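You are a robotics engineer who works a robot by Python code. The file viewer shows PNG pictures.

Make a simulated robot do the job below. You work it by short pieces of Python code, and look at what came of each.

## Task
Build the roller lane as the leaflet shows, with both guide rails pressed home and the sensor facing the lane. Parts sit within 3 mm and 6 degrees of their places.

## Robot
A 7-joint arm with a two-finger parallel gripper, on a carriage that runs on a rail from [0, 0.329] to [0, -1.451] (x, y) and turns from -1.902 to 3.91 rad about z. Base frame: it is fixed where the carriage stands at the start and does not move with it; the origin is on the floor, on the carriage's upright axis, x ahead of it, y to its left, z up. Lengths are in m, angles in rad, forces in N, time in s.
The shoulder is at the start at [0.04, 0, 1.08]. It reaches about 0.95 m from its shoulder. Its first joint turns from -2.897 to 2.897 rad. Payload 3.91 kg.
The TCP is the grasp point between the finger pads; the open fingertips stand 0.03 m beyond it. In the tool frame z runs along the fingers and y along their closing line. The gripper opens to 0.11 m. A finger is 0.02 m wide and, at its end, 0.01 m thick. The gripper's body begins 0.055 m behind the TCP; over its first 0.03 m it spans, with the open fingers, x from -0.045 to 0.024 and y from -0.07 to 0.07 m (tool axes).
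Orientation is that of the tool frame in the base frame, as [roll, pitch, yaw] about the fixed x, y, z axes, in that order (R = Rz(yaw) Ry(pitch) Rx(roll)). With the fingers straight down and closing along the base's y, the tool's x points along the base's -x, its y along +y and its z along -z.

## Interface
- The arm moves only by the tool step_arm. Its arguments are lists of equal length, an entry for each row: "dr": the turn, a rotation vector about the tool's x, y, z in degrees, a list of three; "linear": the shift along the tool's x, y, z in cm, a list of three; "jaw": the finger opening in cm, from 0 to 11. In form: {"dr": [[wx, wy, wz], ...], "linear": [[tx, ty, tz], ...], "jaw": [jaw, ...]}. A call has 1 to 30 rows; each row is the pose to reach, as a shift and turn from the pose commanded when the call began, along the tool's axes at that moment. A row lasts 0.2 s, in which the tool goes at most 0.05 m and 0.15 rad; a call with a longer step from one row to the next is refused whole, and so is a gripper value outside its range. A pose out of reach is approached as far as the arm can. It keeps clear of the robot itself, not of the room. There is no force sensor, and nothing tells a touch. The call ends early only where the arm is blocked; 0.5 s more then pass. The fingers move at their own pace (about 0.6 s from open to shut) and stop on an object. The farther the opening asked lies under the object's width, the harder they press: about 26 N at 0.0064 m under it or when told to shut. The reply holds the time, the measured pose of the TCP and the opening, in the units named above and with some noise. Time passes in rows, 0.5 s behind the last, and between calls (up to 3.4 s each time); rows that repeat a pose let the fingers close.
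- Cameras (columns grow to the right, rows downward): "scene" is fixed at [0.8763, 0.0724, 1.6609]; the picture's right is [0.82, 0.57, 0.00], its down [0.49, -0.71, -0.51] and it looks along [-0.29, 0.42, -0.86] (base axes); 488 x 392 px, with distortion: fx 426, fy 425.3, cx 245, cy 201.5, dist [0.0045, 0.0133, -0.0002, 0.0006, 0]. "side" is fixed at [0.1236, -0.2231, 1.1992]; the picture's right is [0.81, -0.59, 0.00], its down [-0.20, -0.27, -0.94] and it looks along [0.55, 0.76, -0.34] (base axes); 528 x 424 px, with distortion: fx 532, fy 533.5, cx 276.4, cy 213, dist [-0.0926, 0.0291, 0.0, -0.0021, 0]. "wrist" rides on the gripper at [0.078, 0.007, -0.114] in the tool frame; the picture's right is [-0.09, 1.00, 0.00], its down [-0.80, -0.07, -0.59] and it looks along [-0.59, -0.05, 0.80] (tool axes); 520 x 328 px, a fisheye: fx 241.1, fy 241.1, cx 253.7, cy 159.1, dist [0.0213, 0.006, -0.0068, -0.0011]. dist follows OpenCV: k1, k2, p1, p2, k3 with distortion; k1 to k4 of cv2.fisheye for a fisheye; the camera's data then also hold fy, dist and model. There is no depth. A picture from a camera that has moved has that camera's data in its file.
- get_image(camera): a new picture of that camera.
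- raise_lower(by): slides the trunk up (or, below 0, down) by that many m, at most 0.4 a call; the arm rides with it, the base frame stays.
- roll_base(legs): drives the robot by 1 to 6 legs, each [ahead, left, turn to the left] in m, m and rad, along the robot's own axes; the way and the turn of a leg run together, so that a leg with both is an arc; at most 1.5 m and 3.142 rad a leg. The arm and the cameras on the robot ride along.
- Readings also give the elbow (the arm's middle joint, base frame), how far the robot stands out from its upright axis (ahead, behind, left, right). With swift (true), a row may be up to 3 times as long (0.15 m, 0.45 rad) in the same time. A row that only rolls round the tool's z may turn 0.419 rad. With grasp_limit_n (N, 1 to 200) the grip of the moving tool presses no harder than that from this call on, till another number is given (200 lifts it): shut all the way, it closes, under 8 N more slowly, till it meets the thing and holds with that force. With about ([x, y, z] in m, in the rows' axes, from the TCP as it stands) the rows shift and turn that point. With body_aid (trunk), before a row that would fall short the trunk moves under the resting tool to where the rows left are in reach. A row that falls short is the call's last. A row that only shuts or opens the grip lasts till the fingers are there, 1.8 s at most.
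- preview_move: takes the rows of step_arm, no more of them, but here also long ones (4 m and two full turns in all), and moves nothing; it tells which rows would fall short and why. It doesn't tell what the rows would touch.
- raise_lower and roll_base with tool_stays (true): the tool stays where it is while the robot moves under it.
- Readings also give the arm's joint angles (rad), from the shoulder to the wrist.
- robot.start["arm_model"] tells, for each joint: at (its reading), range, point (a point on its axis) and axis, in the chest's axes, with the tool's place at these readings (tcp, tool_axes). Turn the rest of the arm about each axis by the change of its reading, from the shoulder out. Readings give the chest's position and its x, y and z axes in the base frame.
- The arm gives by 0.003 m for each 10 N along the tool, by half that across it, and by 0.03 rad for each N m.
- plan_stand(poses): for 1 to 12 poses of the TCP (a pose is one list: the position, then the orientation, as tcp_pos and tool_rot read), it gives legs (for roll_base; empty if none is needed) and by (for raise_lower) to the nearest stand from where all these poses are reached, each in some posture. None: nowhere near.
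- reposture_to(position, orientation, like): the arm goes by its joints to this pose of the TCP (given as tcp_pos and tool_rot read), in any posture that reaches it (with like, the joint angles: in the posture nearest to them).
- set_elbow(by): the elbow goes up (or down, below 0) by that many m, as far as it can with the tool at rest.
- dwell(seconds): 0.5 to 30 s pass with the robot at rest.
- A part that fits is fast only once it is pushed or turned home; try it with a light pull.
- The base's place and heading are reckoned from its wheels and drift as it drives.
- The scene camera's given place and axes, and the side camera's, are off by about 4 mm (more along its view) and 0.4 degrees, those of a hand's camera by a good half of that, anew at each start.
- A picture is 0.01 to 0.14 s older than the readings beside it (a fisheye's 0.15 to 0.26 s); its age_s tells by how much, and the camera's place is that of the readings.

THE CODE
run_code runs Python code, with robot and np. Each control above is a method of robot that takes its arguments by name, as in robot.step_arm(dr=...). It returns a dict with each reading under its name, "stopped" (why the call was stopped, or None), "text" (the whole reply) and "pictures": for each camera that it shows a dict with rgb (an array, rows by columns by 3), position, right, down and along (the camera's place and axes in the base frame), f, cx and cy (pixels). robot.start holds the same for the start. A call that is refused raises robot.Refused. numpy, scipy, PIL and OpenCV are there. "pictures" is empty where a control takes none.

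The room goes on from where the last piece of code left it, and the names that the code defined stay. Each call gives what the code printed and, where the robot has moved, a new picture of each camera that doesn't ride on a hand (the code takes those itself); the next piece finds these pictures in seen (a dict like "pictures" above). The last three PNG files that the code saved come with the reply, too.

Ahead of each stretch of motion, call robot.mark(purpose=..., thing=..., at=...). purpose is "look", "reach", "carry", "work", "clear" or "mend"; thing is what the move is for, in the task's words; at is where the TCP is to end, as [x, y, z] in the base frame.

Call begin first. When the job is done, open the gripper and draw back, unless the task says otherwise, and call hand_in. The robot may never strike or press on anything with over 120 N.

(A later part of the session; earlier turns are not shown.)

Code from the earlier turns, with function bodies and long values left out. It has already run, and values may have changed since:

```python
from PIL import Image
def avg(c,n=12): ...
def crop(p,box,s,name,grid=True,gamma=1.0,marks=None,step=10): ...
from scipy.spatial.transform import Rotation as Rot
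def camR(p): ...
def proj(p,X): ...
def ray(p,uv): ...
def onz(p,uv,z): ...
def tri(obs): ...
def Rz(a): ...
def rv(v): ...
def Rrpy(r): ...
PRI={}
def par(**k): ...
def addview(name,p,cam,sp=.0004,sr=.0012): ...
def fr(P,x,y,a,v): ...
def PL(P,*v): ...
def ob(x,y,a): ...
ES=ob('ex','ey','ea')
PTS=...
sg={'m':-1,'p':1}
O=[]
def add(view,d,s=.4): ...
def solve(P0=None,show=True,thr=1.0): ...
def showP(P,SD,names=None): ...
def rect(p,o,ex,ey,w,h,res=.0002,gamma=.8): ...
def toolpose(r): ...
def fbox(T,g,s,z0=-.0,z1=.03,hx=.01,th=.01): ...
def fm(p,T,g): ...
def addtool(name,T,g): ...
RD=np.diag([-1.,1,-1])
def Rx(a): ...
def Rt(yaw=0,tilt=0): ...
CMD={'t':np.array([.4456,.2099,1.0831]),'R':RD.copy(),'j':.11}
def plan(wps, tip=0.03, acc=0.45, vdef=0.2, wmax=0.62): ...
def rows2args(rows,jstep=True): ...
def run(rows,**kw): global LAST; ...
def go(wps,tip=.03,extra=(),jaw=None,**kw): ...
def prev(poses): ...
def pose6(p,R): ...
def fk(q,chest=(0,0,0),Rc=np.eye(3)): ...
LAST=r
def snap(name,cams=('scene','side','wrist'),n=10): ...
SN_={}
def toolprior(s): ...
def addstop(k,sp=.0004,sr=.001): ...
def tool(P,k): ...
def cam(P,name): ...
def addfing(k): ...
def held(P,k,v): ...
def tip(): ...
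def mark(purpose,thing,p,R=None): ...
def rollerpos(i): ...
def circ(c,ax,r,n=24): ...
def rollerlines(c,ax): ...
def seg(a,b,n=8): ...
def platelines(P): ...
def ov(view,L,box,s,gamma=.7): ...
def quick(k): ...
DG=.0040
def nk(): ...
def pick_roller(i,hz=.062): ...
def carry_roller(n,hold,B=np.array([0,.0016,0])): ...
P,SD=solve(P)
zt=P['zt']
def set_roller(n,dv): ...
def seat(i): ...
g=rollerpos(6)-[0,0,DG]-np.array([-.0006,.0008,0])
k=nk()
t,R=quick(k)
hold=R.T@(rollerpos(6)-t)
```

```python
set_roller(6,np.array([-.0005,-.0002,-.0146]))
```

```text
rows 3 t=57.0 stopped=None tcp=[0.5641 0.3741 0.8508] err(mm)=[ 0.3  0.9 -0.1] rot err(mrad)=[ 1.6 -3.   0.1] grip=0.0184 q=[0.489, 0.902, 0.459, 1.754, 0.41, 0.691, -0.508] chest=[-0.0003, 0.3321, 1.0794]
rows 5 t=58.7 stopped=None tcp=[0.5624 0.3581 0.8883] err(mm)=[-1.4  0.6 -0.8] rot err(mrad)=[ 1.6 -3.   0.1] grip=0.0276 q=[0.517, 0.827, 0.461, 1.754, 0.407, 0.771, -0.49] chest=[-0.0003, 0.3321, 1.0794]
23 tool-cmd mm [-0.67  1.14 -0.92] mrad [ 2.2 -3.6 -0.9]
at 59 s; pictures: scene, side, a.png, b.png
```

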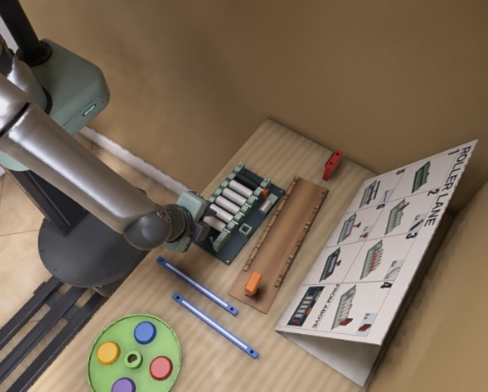

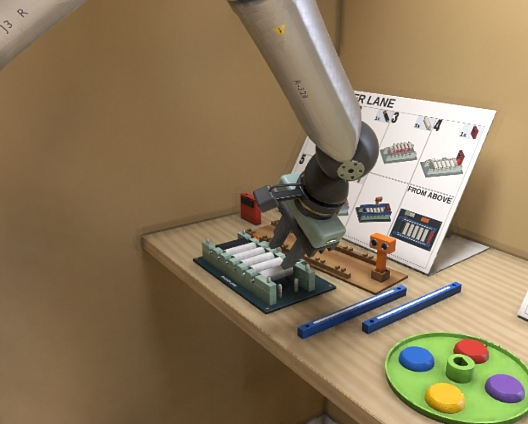

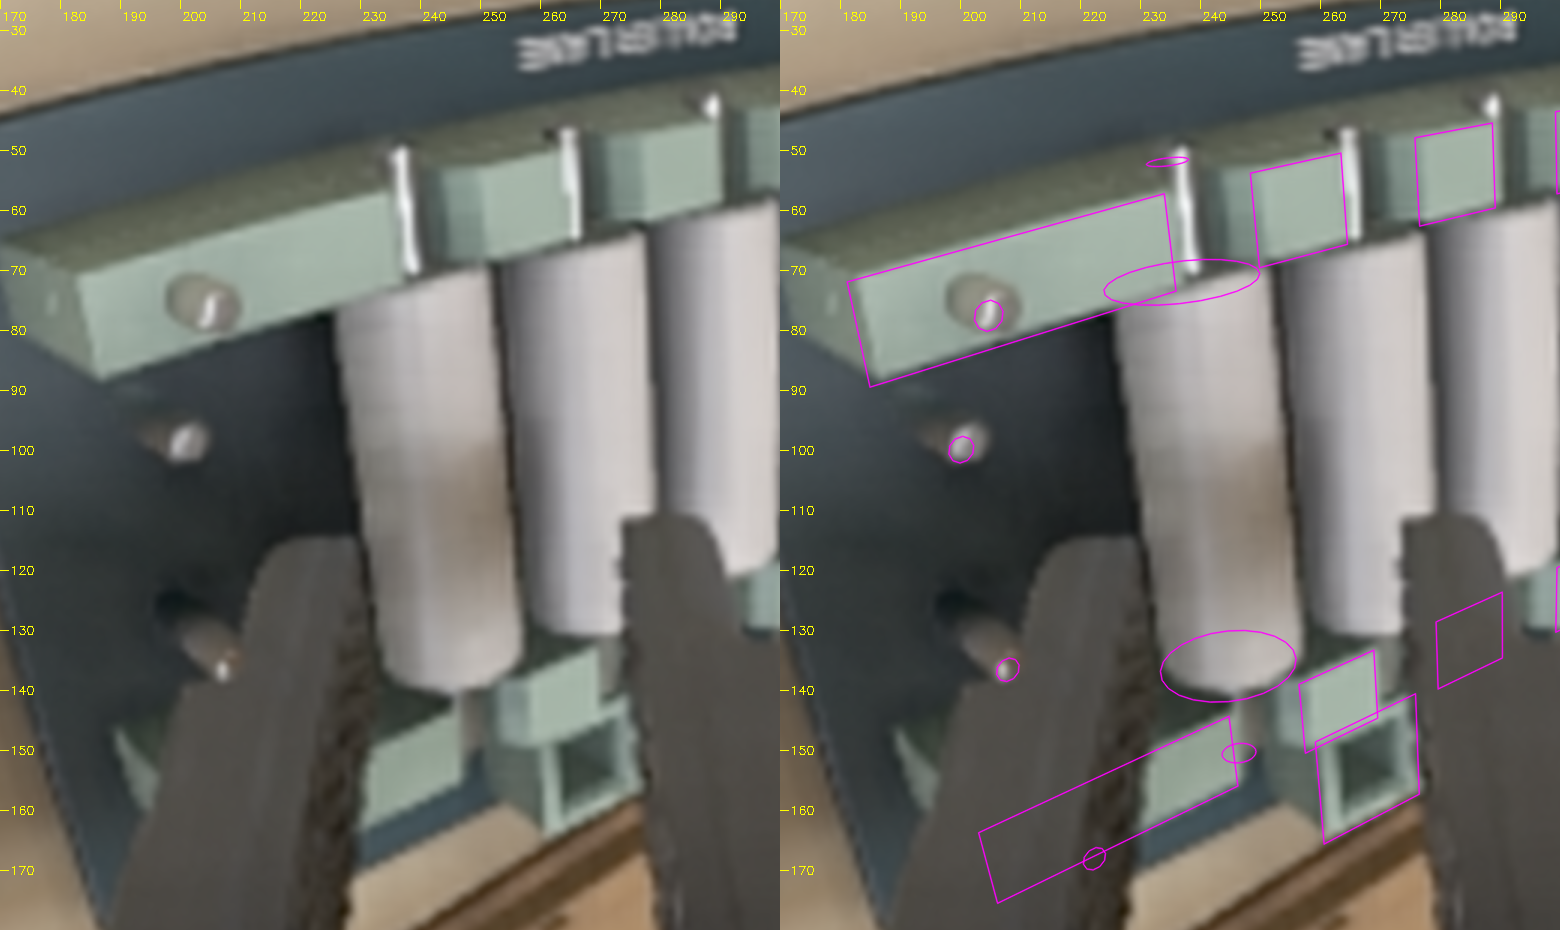

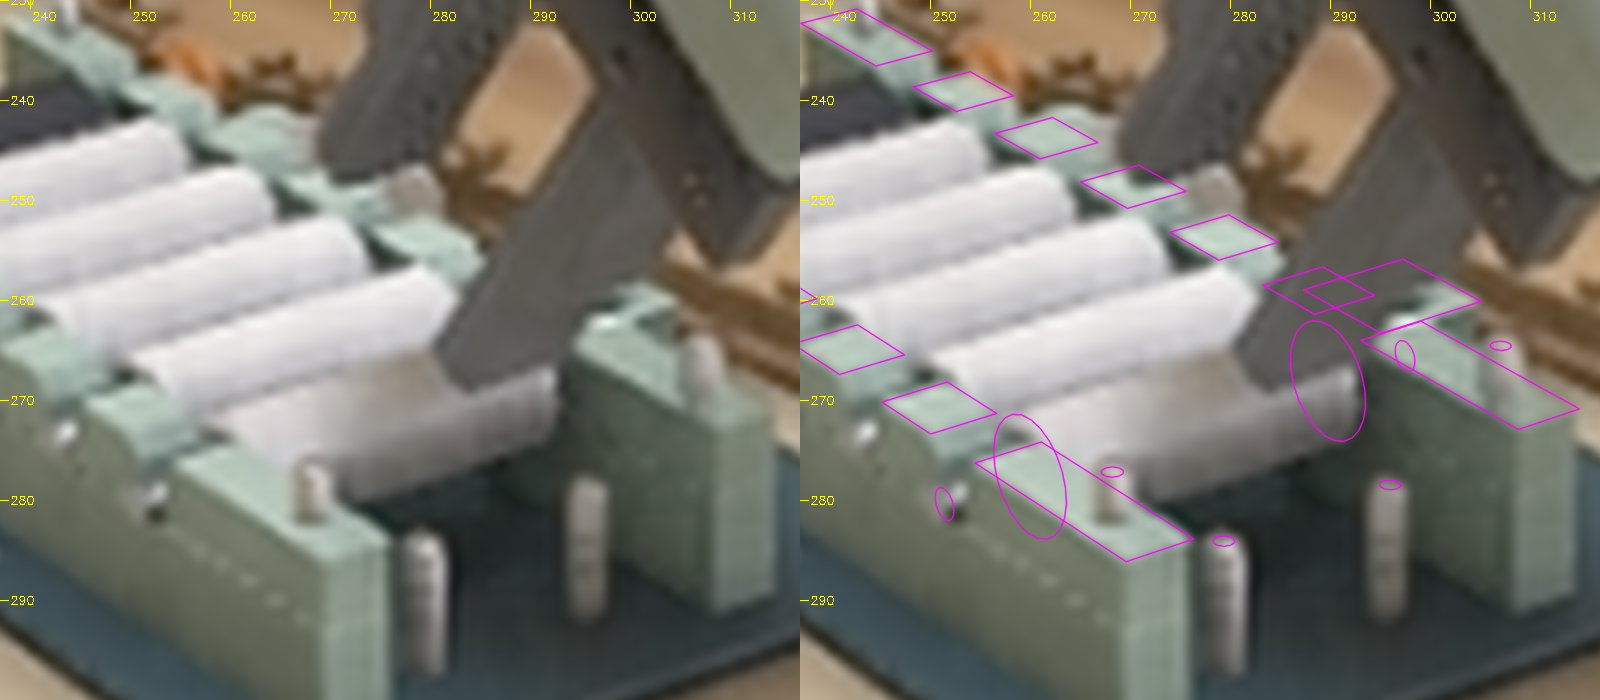

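```python
Lc=[tri([(cam(P,'scene0'),np.array(a)),(cam(P,'side1'),np.array(b))])[0] for a,b in[((274.3,330.3),(428.5,275)),((380.8,345),(496,110.5)),((364,180),(276,209.5))]]
print(Lc)
o=Lc[0]; ex=(Lc[0]-Lc[2]); W=np.linalg.norm(ex); ex/=W; ey=Lc[0]-Lc[1]; ey-=ex*(ey@ex); H=np.linalg.norm(ey); ey/=H; print(W,H)
def bigavg(c,ks): 
    p=cam(P,c+ks[0]); p['f32']=np.mean([SN_[k]['pics'][c]['f32'] for k in ks],0); return p
s_=bigavg('side',['1','2','3','7','8']); c_=bigavg('scene',['1','2','3','7','8'])
a=rect(s_,o,ex,ey,(-.21,0),(-H,0),.00026,1.2); b=rect(c_,o,ex,ey,(-.21,0),(-H,0),.00026,1.)
Image.fromarray(np.hstack([a,b])).save('a.png')
crop(SN_['5']['pics']['wrist'],(205,135,480,215),5.8,'b.png',gamma=.8)
a=crop(s_,(415,120,485,180),11,None); b=crop(s_,(352,190,446,250),11,None)
Image.fromarray(np.hstack([a,b])).save('c.png')
```

```text
[array([0.7997, 0.2739, 0.8012]), array([0.9509, 0.2794, 1.0635]), array([0.7849, 0.6951, 0.8026])]
0.4214045992915125 0.30276627606215634
at 59 s; pictures: a.png, b.png, c.png
```

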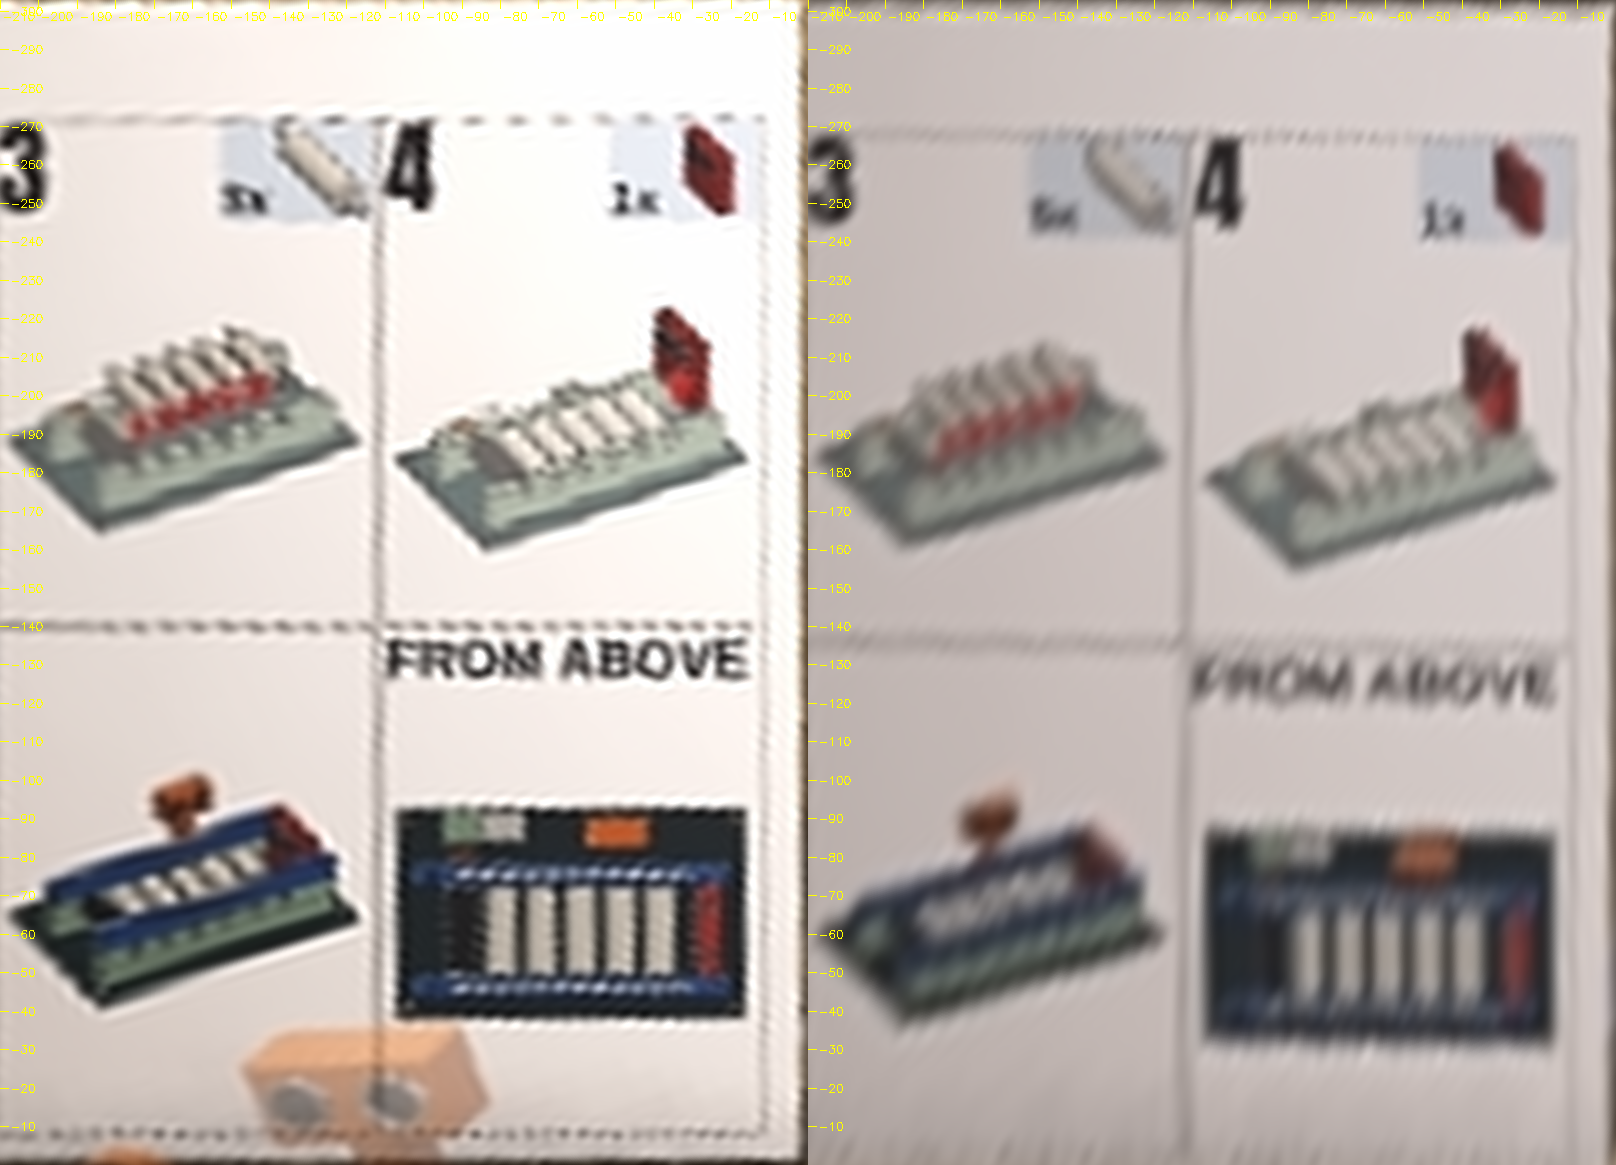

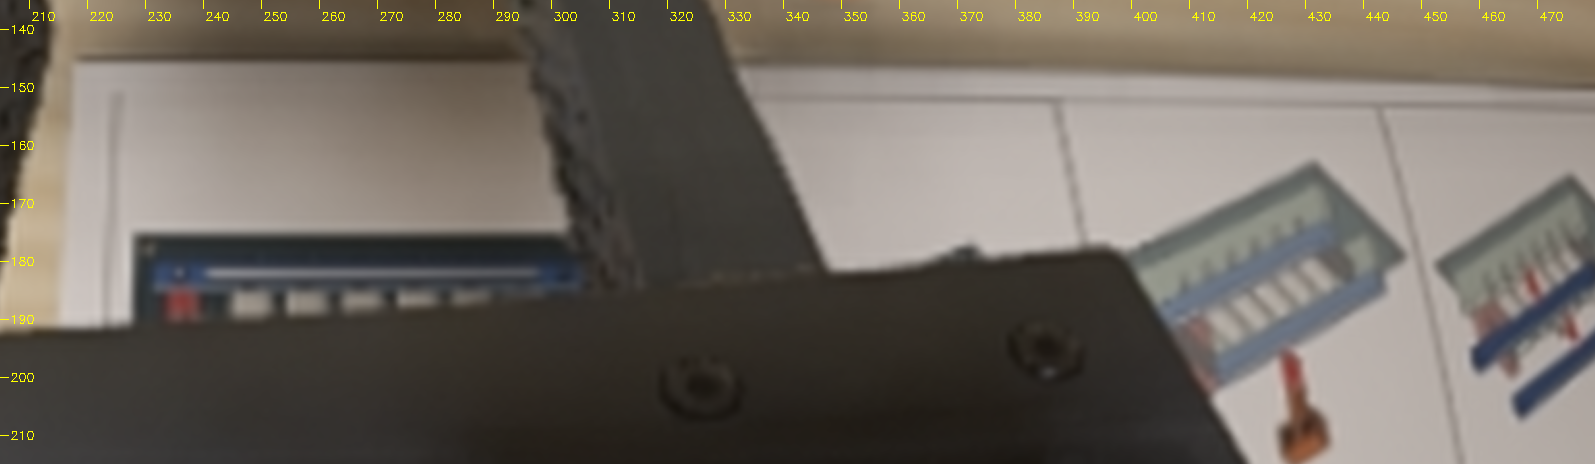

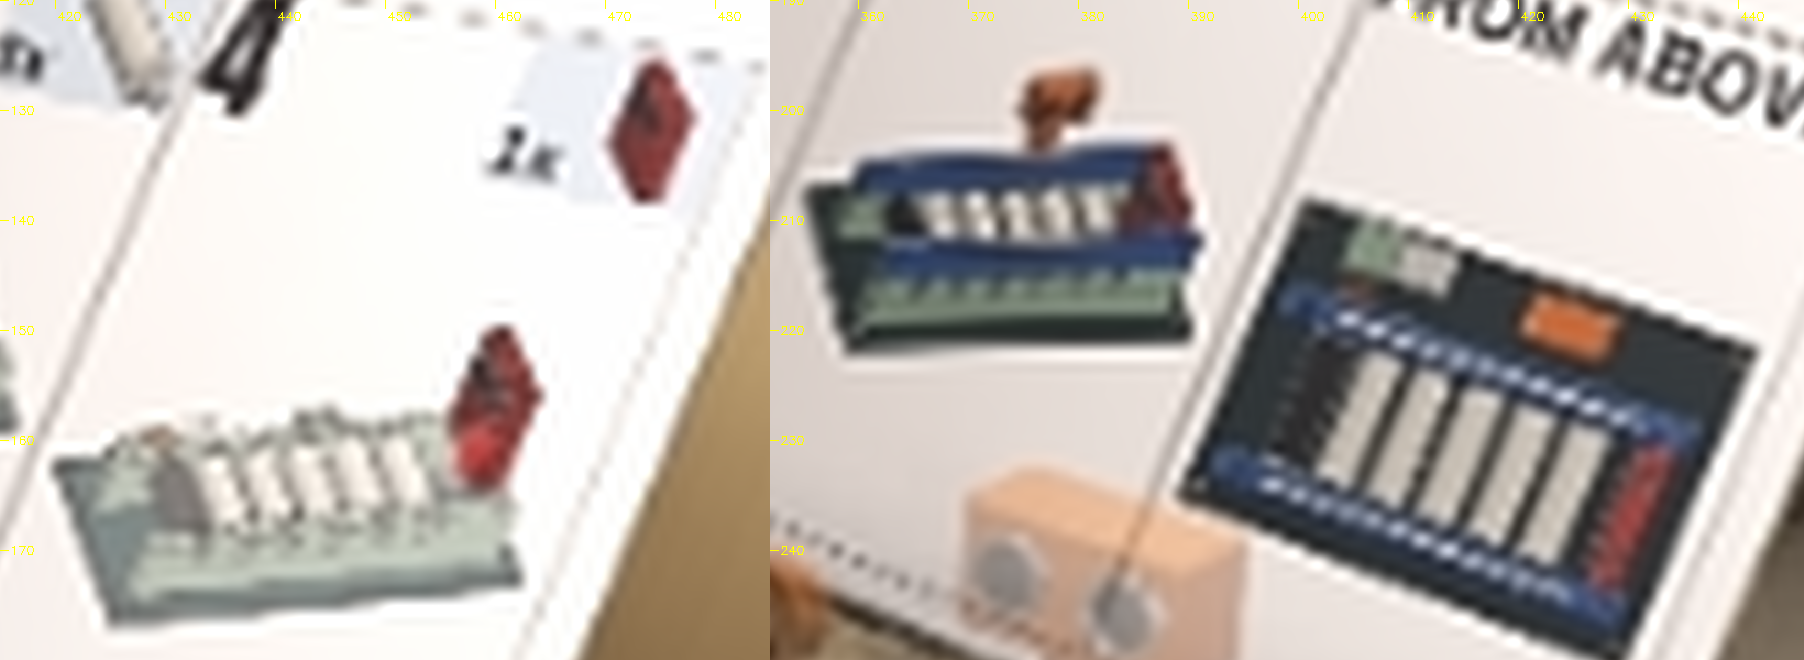

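```python
_cam=cam
def cam(P,name):
    if name.endswith('h'): return _cam(P,name[:-1])
    o=_cam(P,name)
    if o['cam']=='wrist': o['position']=o['position']+[0,0,P.get(f"w{o['stop']}_lag",0)]
    return o
O[:]=[((v+'h' if v[0]=='w' and (k[0]=='F' or k[:2]=='hp') else v),k,uv,s) for v,k,uv,s in O]
for k in('2','4','7','10'): PRI[f'w{k}_lag']=(.0006,.001)
PRI['w8_lag']=(-.0012,.0015)
P,SD=solve(P); showP(P,SD,[n for n in P if n[:5]=='wrist']+'zt px py pa hw hp hq hpin qx qy pl wx ex ey ea eh el ew rAx rAy rAa rBx rBy rBa rh rw sx sy hs'.split()); zt=P['zt']
print({k:round(P[f'w{k}_lag']*1000,2) for k in('2','4','7','8','10')})
LEAN=-.35
def Rl(yaw): return Rt(yaw)@rv([0,LEAN,0])
Re=Rl(P['ea']); ge=ES(P,0,.0012,.033)
print(ge,Re)
prev([(ge-Re[:,2]*.055,Re),(ge,Re),(ge+[0,0,.055],Re),(PL(P,0,P['qy'],.09),Rl(0)),(PL(P,0,P['qy'],.038),Rl(0))])
```

```text
rms 0.29997332854258885 [('side0', 'R4m', [-1.5, 0.2]), ('w0h', 'F0mmi', [0.1, -1.2]), ('w2', 'Nmp', [-0.7, -1.0]), ('w2', 'R2m', [0.2, -1.0]), ('w3', 'Wpppt', [-1.1, -0.2]), ('w3', 'Wpmpb', [1.1, -0.6])]
wrist_t0=0.9±0.2; wrist_r0=-5.6±1.2; wrist_t1=-2.0±0.3; wrist_r1=1.6±1.1; wrist_t2=0.1±0.5; wrist_r2=-0.6±1.1; zt=800.1±0.6; px=564.4±0.3; py=448.4±0.2; pa=0.8±1.3; hw=37.2±0.3; hp=5.5±0.4; hq=27.0±0.5; hpin=45.1±0.4; qx=16.0±0.2; qy=-91.3±0.2; pl=91.9±0.2; wx=37.0±0.1; ex=703.7±0.5; ey=674.1±0.6; ea=1581.0±7.8; eh=55.4±0.4; el=28.8±0.3; ew=6.4±0.2; rAx=614.3±0.4; rAy=258.4±0.4; rAa=0.8±1.9; rBx=693.7±0.5; rBy=214.1±0.4; rBa=-8.0±1.9; rh=13.0±0.3; rw=5.9±0.2; sx=64.2±0.2; sy=-30.0±0.2; hs=23.4±0.4
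{'2': np.float64(0.49), '4': np.float64(0.82), '7': np.float64(-0.39), '8': np.float64(-0.56), '10': np.float64(1.37)}
[0.7025 0.6741 0.8331] [[ 0.0096 -0.9999 -0.0035]
 [-0.9393 -0.0102  0.3429]
 [-0.3429  0.     -0.9394]]
every row is in reach
at 59 s; pictures: scene, side
```

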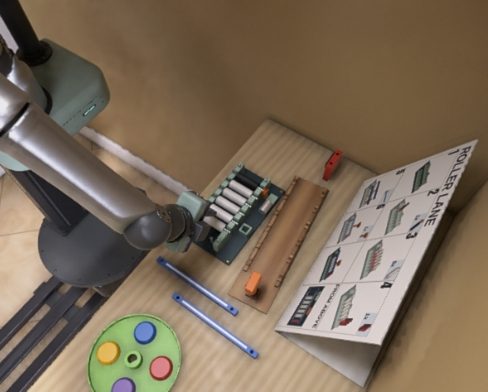

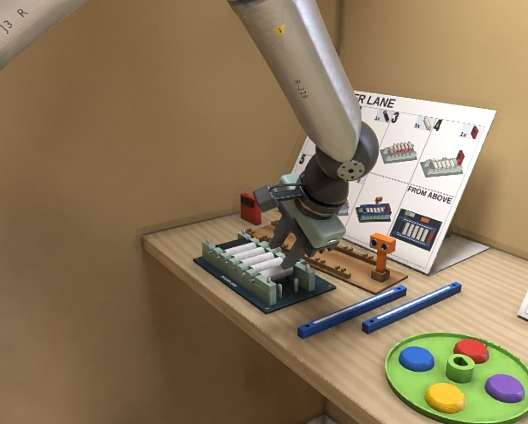

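```python
ge=ES(P,.003,.0012,.033)-np.array([-.0006,.001,0])
mark('reach','end stop',ge,Re)
c=tip(); pre=ge-Re[:,2]*.062
go([dict(p=pre,R=Re,j=.036,b=.022,v=.22),dict(p=ge,v=.08)])
k=nk(); snap(k); t,R=quick(k)
def boxlines(F,hx,hy,z0,z1):
    c=[(-hx,-hy),(hx,-hy),(hx,hy),(-hx,hy),(-hx,-hy)]
    L=[]
    for i in range(4):
        for z in(z0,z1): L.append(seg(F(*c[i],z),F(*c[i+1],z)))
        L.append(seg(F(*c[i],z0),F(*c[i],z1)))
    return L
def stoplines(F): return boxlines(F,P['el'],P['ew'],0,P['eh'])+[circ(F(s*P['qx'],0,P['eh']),F(0,0,1)-F(0,0,0),.0032) for s in(-1,1)]
L=stoplines(lambda *v:ES(P,*v))
Image.fromarray(np.hstack([ov('w'+k,[],(195,45,315,195),6.5),ov('w'+k,L,(195,45,315,195),6.5)])).save('a.png')
Image.fromarray(np.hstack([ov('side'+k,[],(222,160,282,235),9),ov('side'+k,L,(222,160,282,235),9),ov('scene'+k,L,(305,125,360,200),9)])).save('b.png')
```

```text
rows 18 t=62.7 stopped=None tcp=[0.7016 0.6667 0.8615] err(mm)=[-1.6  0.9  0.2] rot err(mrad)=[ 1.  -2.4  0.7] grip=0.0356 q=[-0.194, 1.278, 0.527, 0.775, -0.201, 1.018, -1.155] chest=[-0.0003, 0.332, 1.0794]
24 tool-cmd mm [-0.83  1.3  -0.51] mrad [ 1.9 -1.7  0.3]
at 63 s; pictures: scene, side, a.png, b.png
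```

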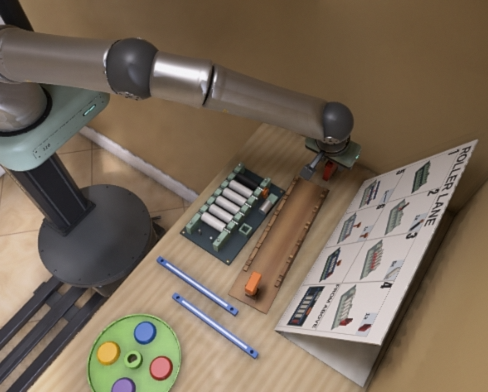

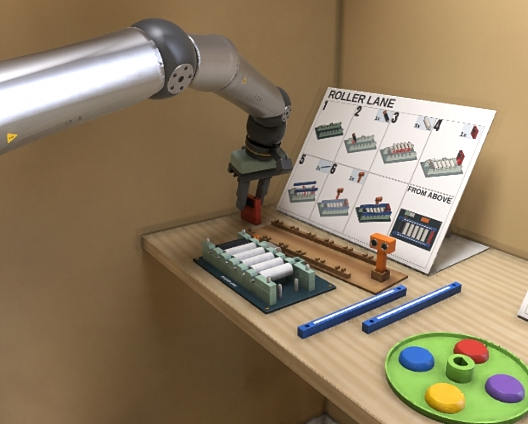

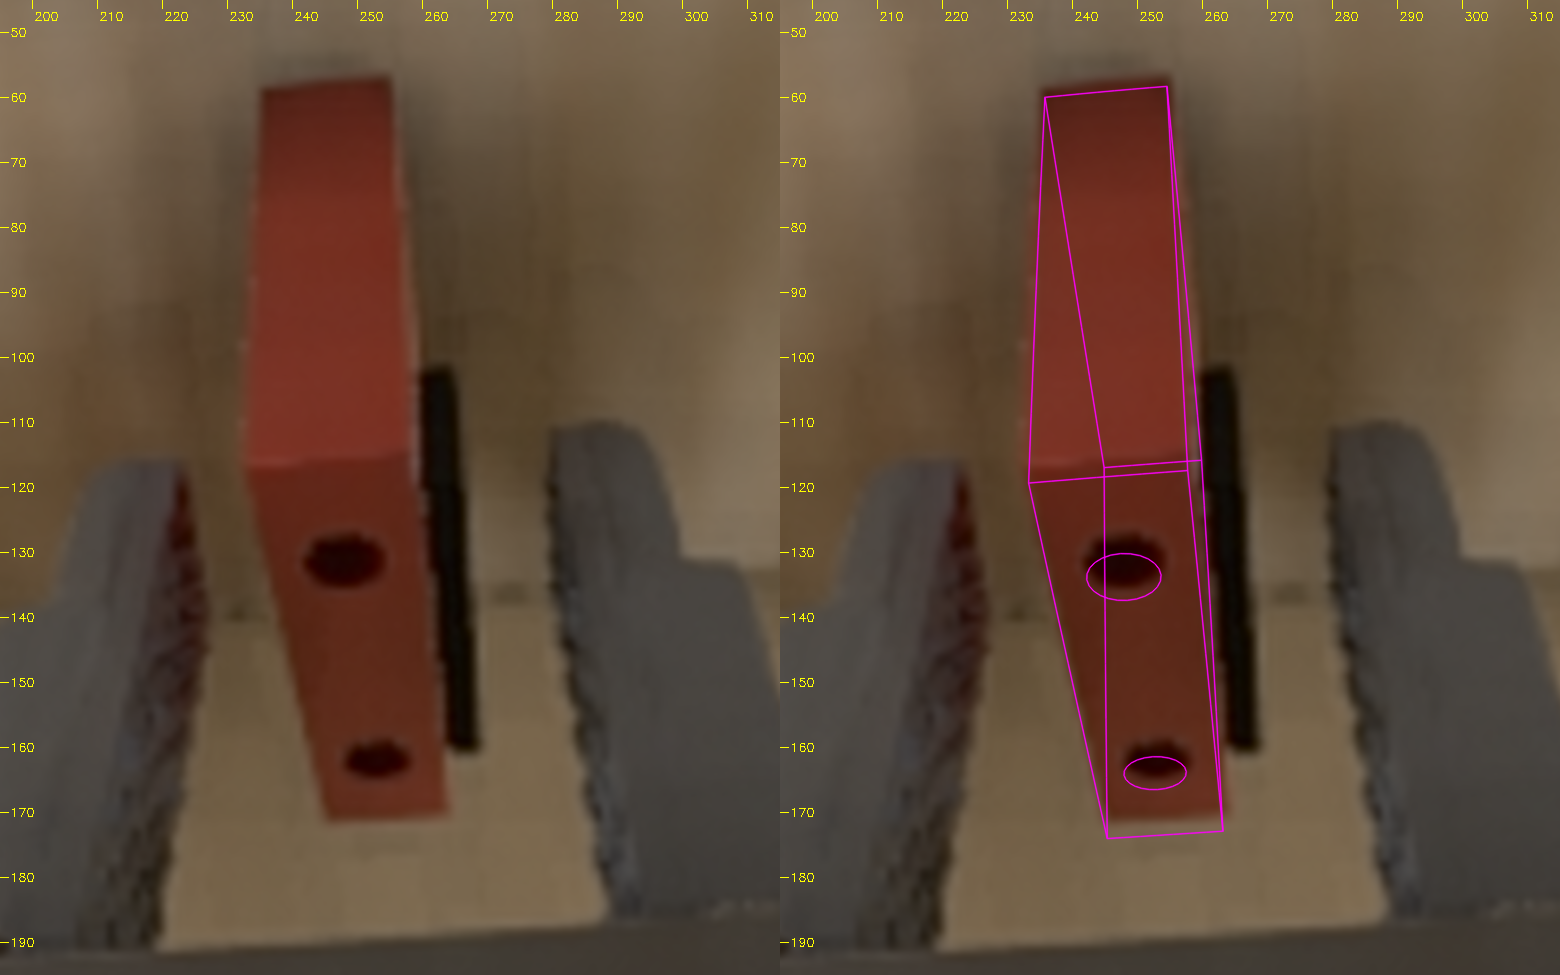

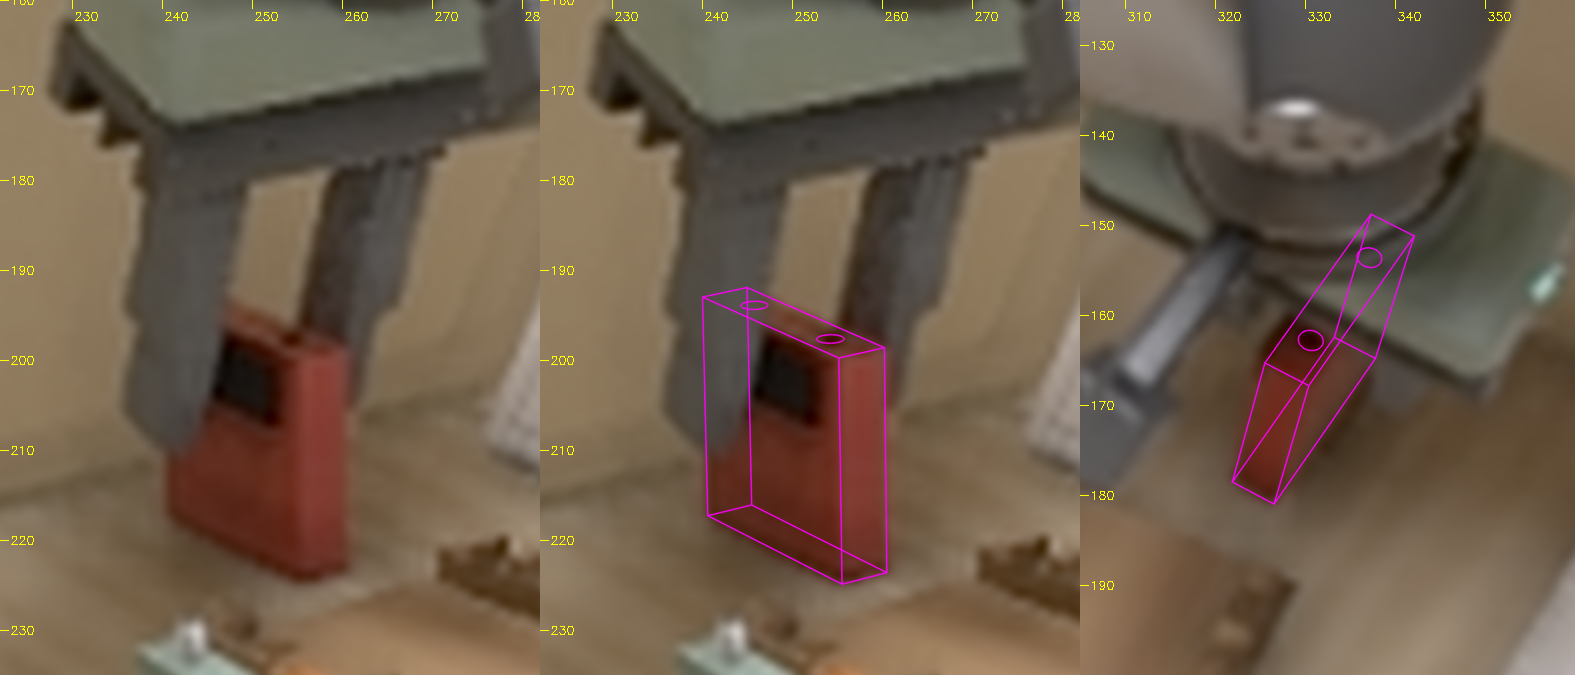

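```python
run([(CMD['t'],CMD['R'],.008)],grasp_limit_n=200)
k=nk(); snap(k); t,R=quick(k)
Image.fromarray(np.hstack([ov('w'+k,[],(220,50,290,180),11,.6),ov('w24',[],(220,50,290,180),11,.6)])).save('a.png')
```

```text
rows 1 t=63.3 stopped=None tcp=[0.7017 0.6667 0.8617] err(mm)=[-1.5  0.9  0.4] rot err(mrad)=[ 1.  -2.4  0.7] grip=0.017 q=[-0.194, 1.278, 0.527, 0.775, -0.201, 1.018, -1.155] chest=[-0.0003, 0.332, 1.0794]
25 tool-cmd mm [-0.79  1.26 -0.35] mrad [ 1.8 -1.8  0.3]
at 63 s; pictures: scene, side, a.png
```

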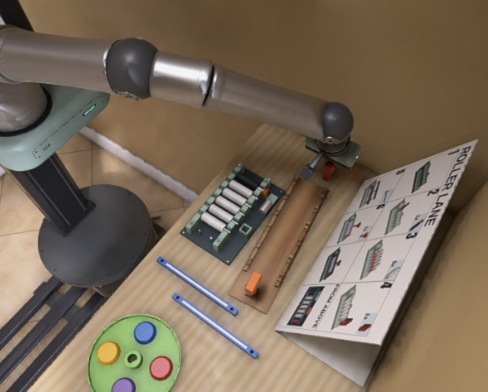

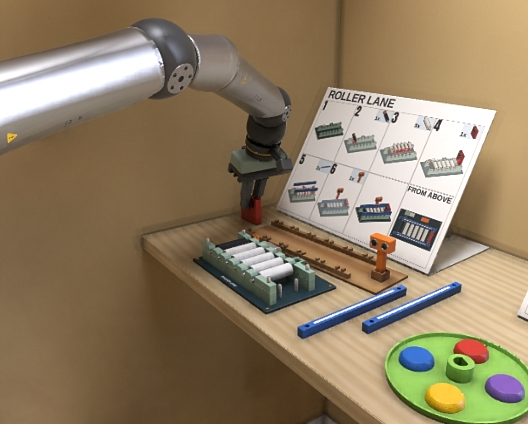

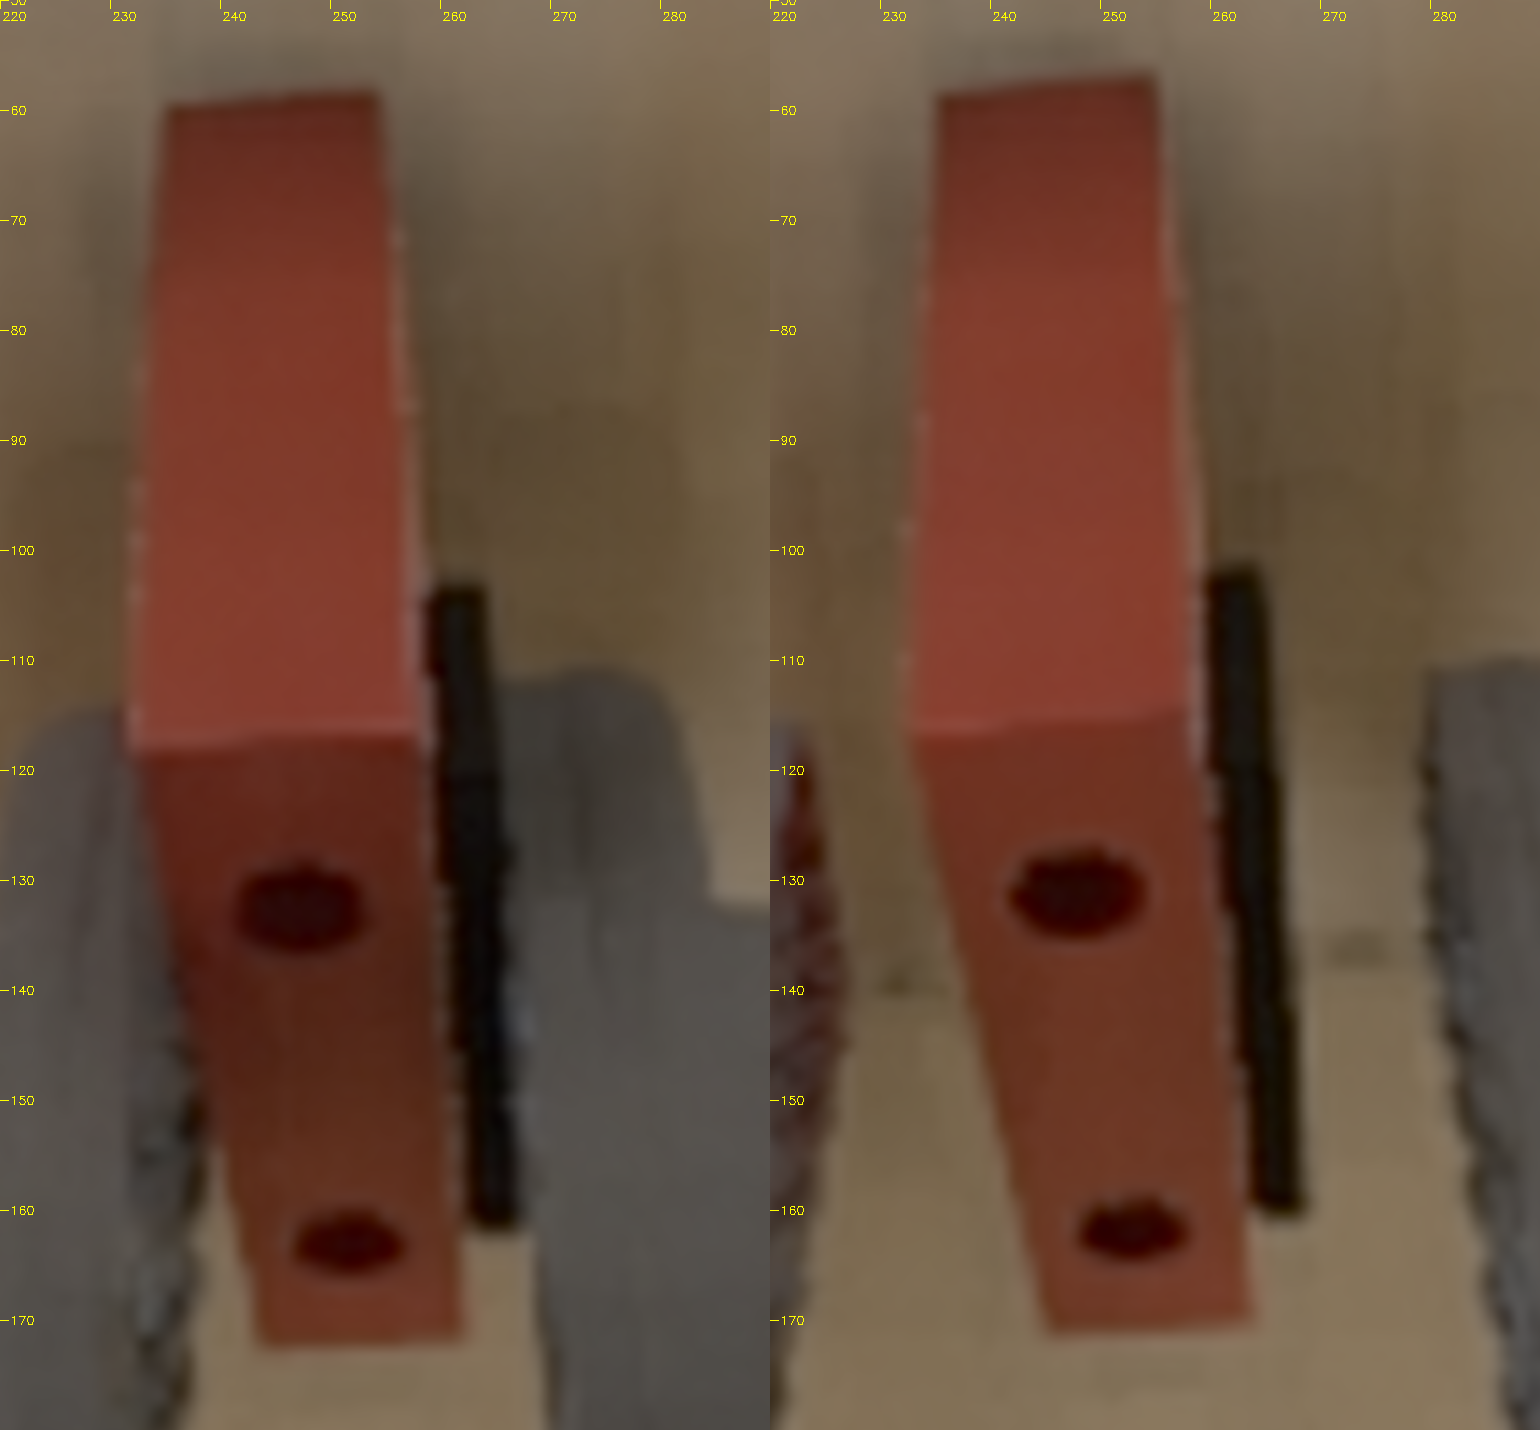

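```python
addstop('25')
par(ghx=(0,.002),ghy=(-.0008,.0015),gha=(0,.01),ghr=(0,.008),ghp=(0,.003),ghz=(0,.0002))
def stop25(P): return ES(P,P['ghx'],P['ghy'],P['ghz']),Rz(P['ea']+P['gha'])@rv([P['ghr'],P['ghp'],0])
def stop_inhand(P):
    t,R=tool(P,'25'); a,B=stop25(P); return R.T@(a-t),R.T@B
def HS(P,k,*v):
    a,B=stop_inhand(P); return held(P,k,a+B@np.array(v))
PRI['ghx']=(0,.0002)
def addHS(k):
    for a in 'mp':
        PTS[f'hs{k}H{a}']=lambda P,a=a:HS(P,k,sg[a]*P['qx'],0,P['eh'])
        for b in 'mp':
            PTS[f'hs{k}{a}{b}t']=lambda P,a=a,b=b:HS(P,k,sg[a]*P['el'],sg[b]*P['ew'],P['eh'])
            PTS[f'hs{k}{a}{b}b']=lambda P,a=a,b=b:HS(P,k,sg[a]*P['el'],sg[b]*P['ew'],0)
addHS('25')
add('w25h',dict(hs25mmb=(235.0,59.5),hs25mpb=(254.6,57.8),hs25mmt=(231.5,118.3),hs25mpt=(259.0,116.8),hs25pmt=(243.6,172.7),hs25ppt=(262.6,172.0)),.45)
add('w25h',dict(hs25Hm=(247.3,132.5),hs25Hp=(251.8,163.0)),.3)
P,SD=solve(P); showP(P,SD,'zt px py pa qx qy ex ey ea eh el ew ghx ghy ghz gha ghr ghp'.split()); zt=P['zt']
a,B=stop_inhand(P); print(a*1000,Rot.from_matrix(B.T@rv([0,-LEAN,0])@RD).as_rotvec()*1000)
def toolfor(pos,Robj,a,B): R=Robj@B.T; return pos-R@a,R
tg,Rg=toolfor(PL(P,0,P['qy'],.0325),Rz(P['pa']),a,B); d=tg+Rg@[0,0,.03]-np.array([-.0005,.0012,0]); print(d-[0,0,zt],Rot.from_matrix(Rg@Rl(0).T).as_rotvec())
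```

```text
rms 0.3025770847864437 [('side0', 'R4m', [-1.6, 0.2]), ('w0h', 'F0mmi', [0.1, -1.3]), ('w2', 'Nmp', [-0.7, -1.1]), ('w2', 'R2m', [0.2, -1.0]), ('w3', 'Wpppt', [-1.1, -0.2]), ('w3', 'Wpmpb', [1.1, -0.6])]
zt=800.0±0.6; px=564.5±0.3; py=448.3±0.2; pa=0.8±1.2; qx=16.0±0.1; qy=-91.2±0.2; ex=703.8±0.5; ey=673.9±0.5; ea=1578.1±6.3; eh=55.2±0.3; el=28.6±0.2; ew=6.8±0.1; ghx=-0.0±0.2; ghy=-0.5±0.6; ghz=-0.0±0.2; gha=-5.9±6.6; ghr=-0.3±4.2; ghp=0.1±2.6
[14.7764 -1.7447 59.6883] [-1.5273 -1.9895  9.2001]
[0.5686 0.3577 0.0655] [-0.0015 -0.002   0.01  ]
at 63 s; pictures: none, as the robot has not moved
```

```python
tg,Rg=toolfor(PL(P,0,P['qy'],.041),Rz(P['pa']),a,B); d=tg+Rg@[0,0,.03]-np.array([-.0005,.0012,0])
mark('carry','end stop',d-[0,0,.0355],Rg)
c=tip()
go([dict(p=[c[0],c[1]-.004,zt+.105],b=.03,v=.14),dict(p=[d[0],d[1],zt+.105],R=Rg,b=.018,v=.22),dict(p=d,v=.06)],extra=[.008])
k=nk(); snap(k); t,R=quick(k)
print((HS(P,k,0,0,0)-PL(P,0,P['qy'],0))*1000)
L=platelines(P)+stoplines(lambda *v:HS(P,k,*v))
Image.fromarray(np.hstack([ov('w'+k,[],(200,20,330,185),6),ov('w'+k,L,(200,20,330,185),6)])).save('a.png')
Image.fromarray(np.hstack([ov('side'+k,[],(250,220,325,310),10),ov('side'+k,L,(250,220,325,310),10)])).save('b.png')
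Image.fromarray(np.hstack([ov('scene'+k,[],(170,190,245,270),10),ov('scene'+k,L,(170,190,245,270),10)])).save('c.png')
```

```text
rows 19 t=67.3 stopped=None tcp=[0.5574 0.3581 0.9007] err(mm)=[-0.9  0.5 -1.4] rot err(mrad)=[-1.   5.   0.7] grip=0.0166 q=[-0.113, 0.553, -0.066, 2.051, 0.072, 0.19, -0.017] chest=[-0.0003, 0.332, 1.0794]
26 tool-cmd mm [-0.75  0.77 -1.87] mrad [-1.2  4.3  2. ]
[-0.5131 -0.4866 39.1045]
at 67 s; pictures: scene, side, a.png, b.png, c.png
```

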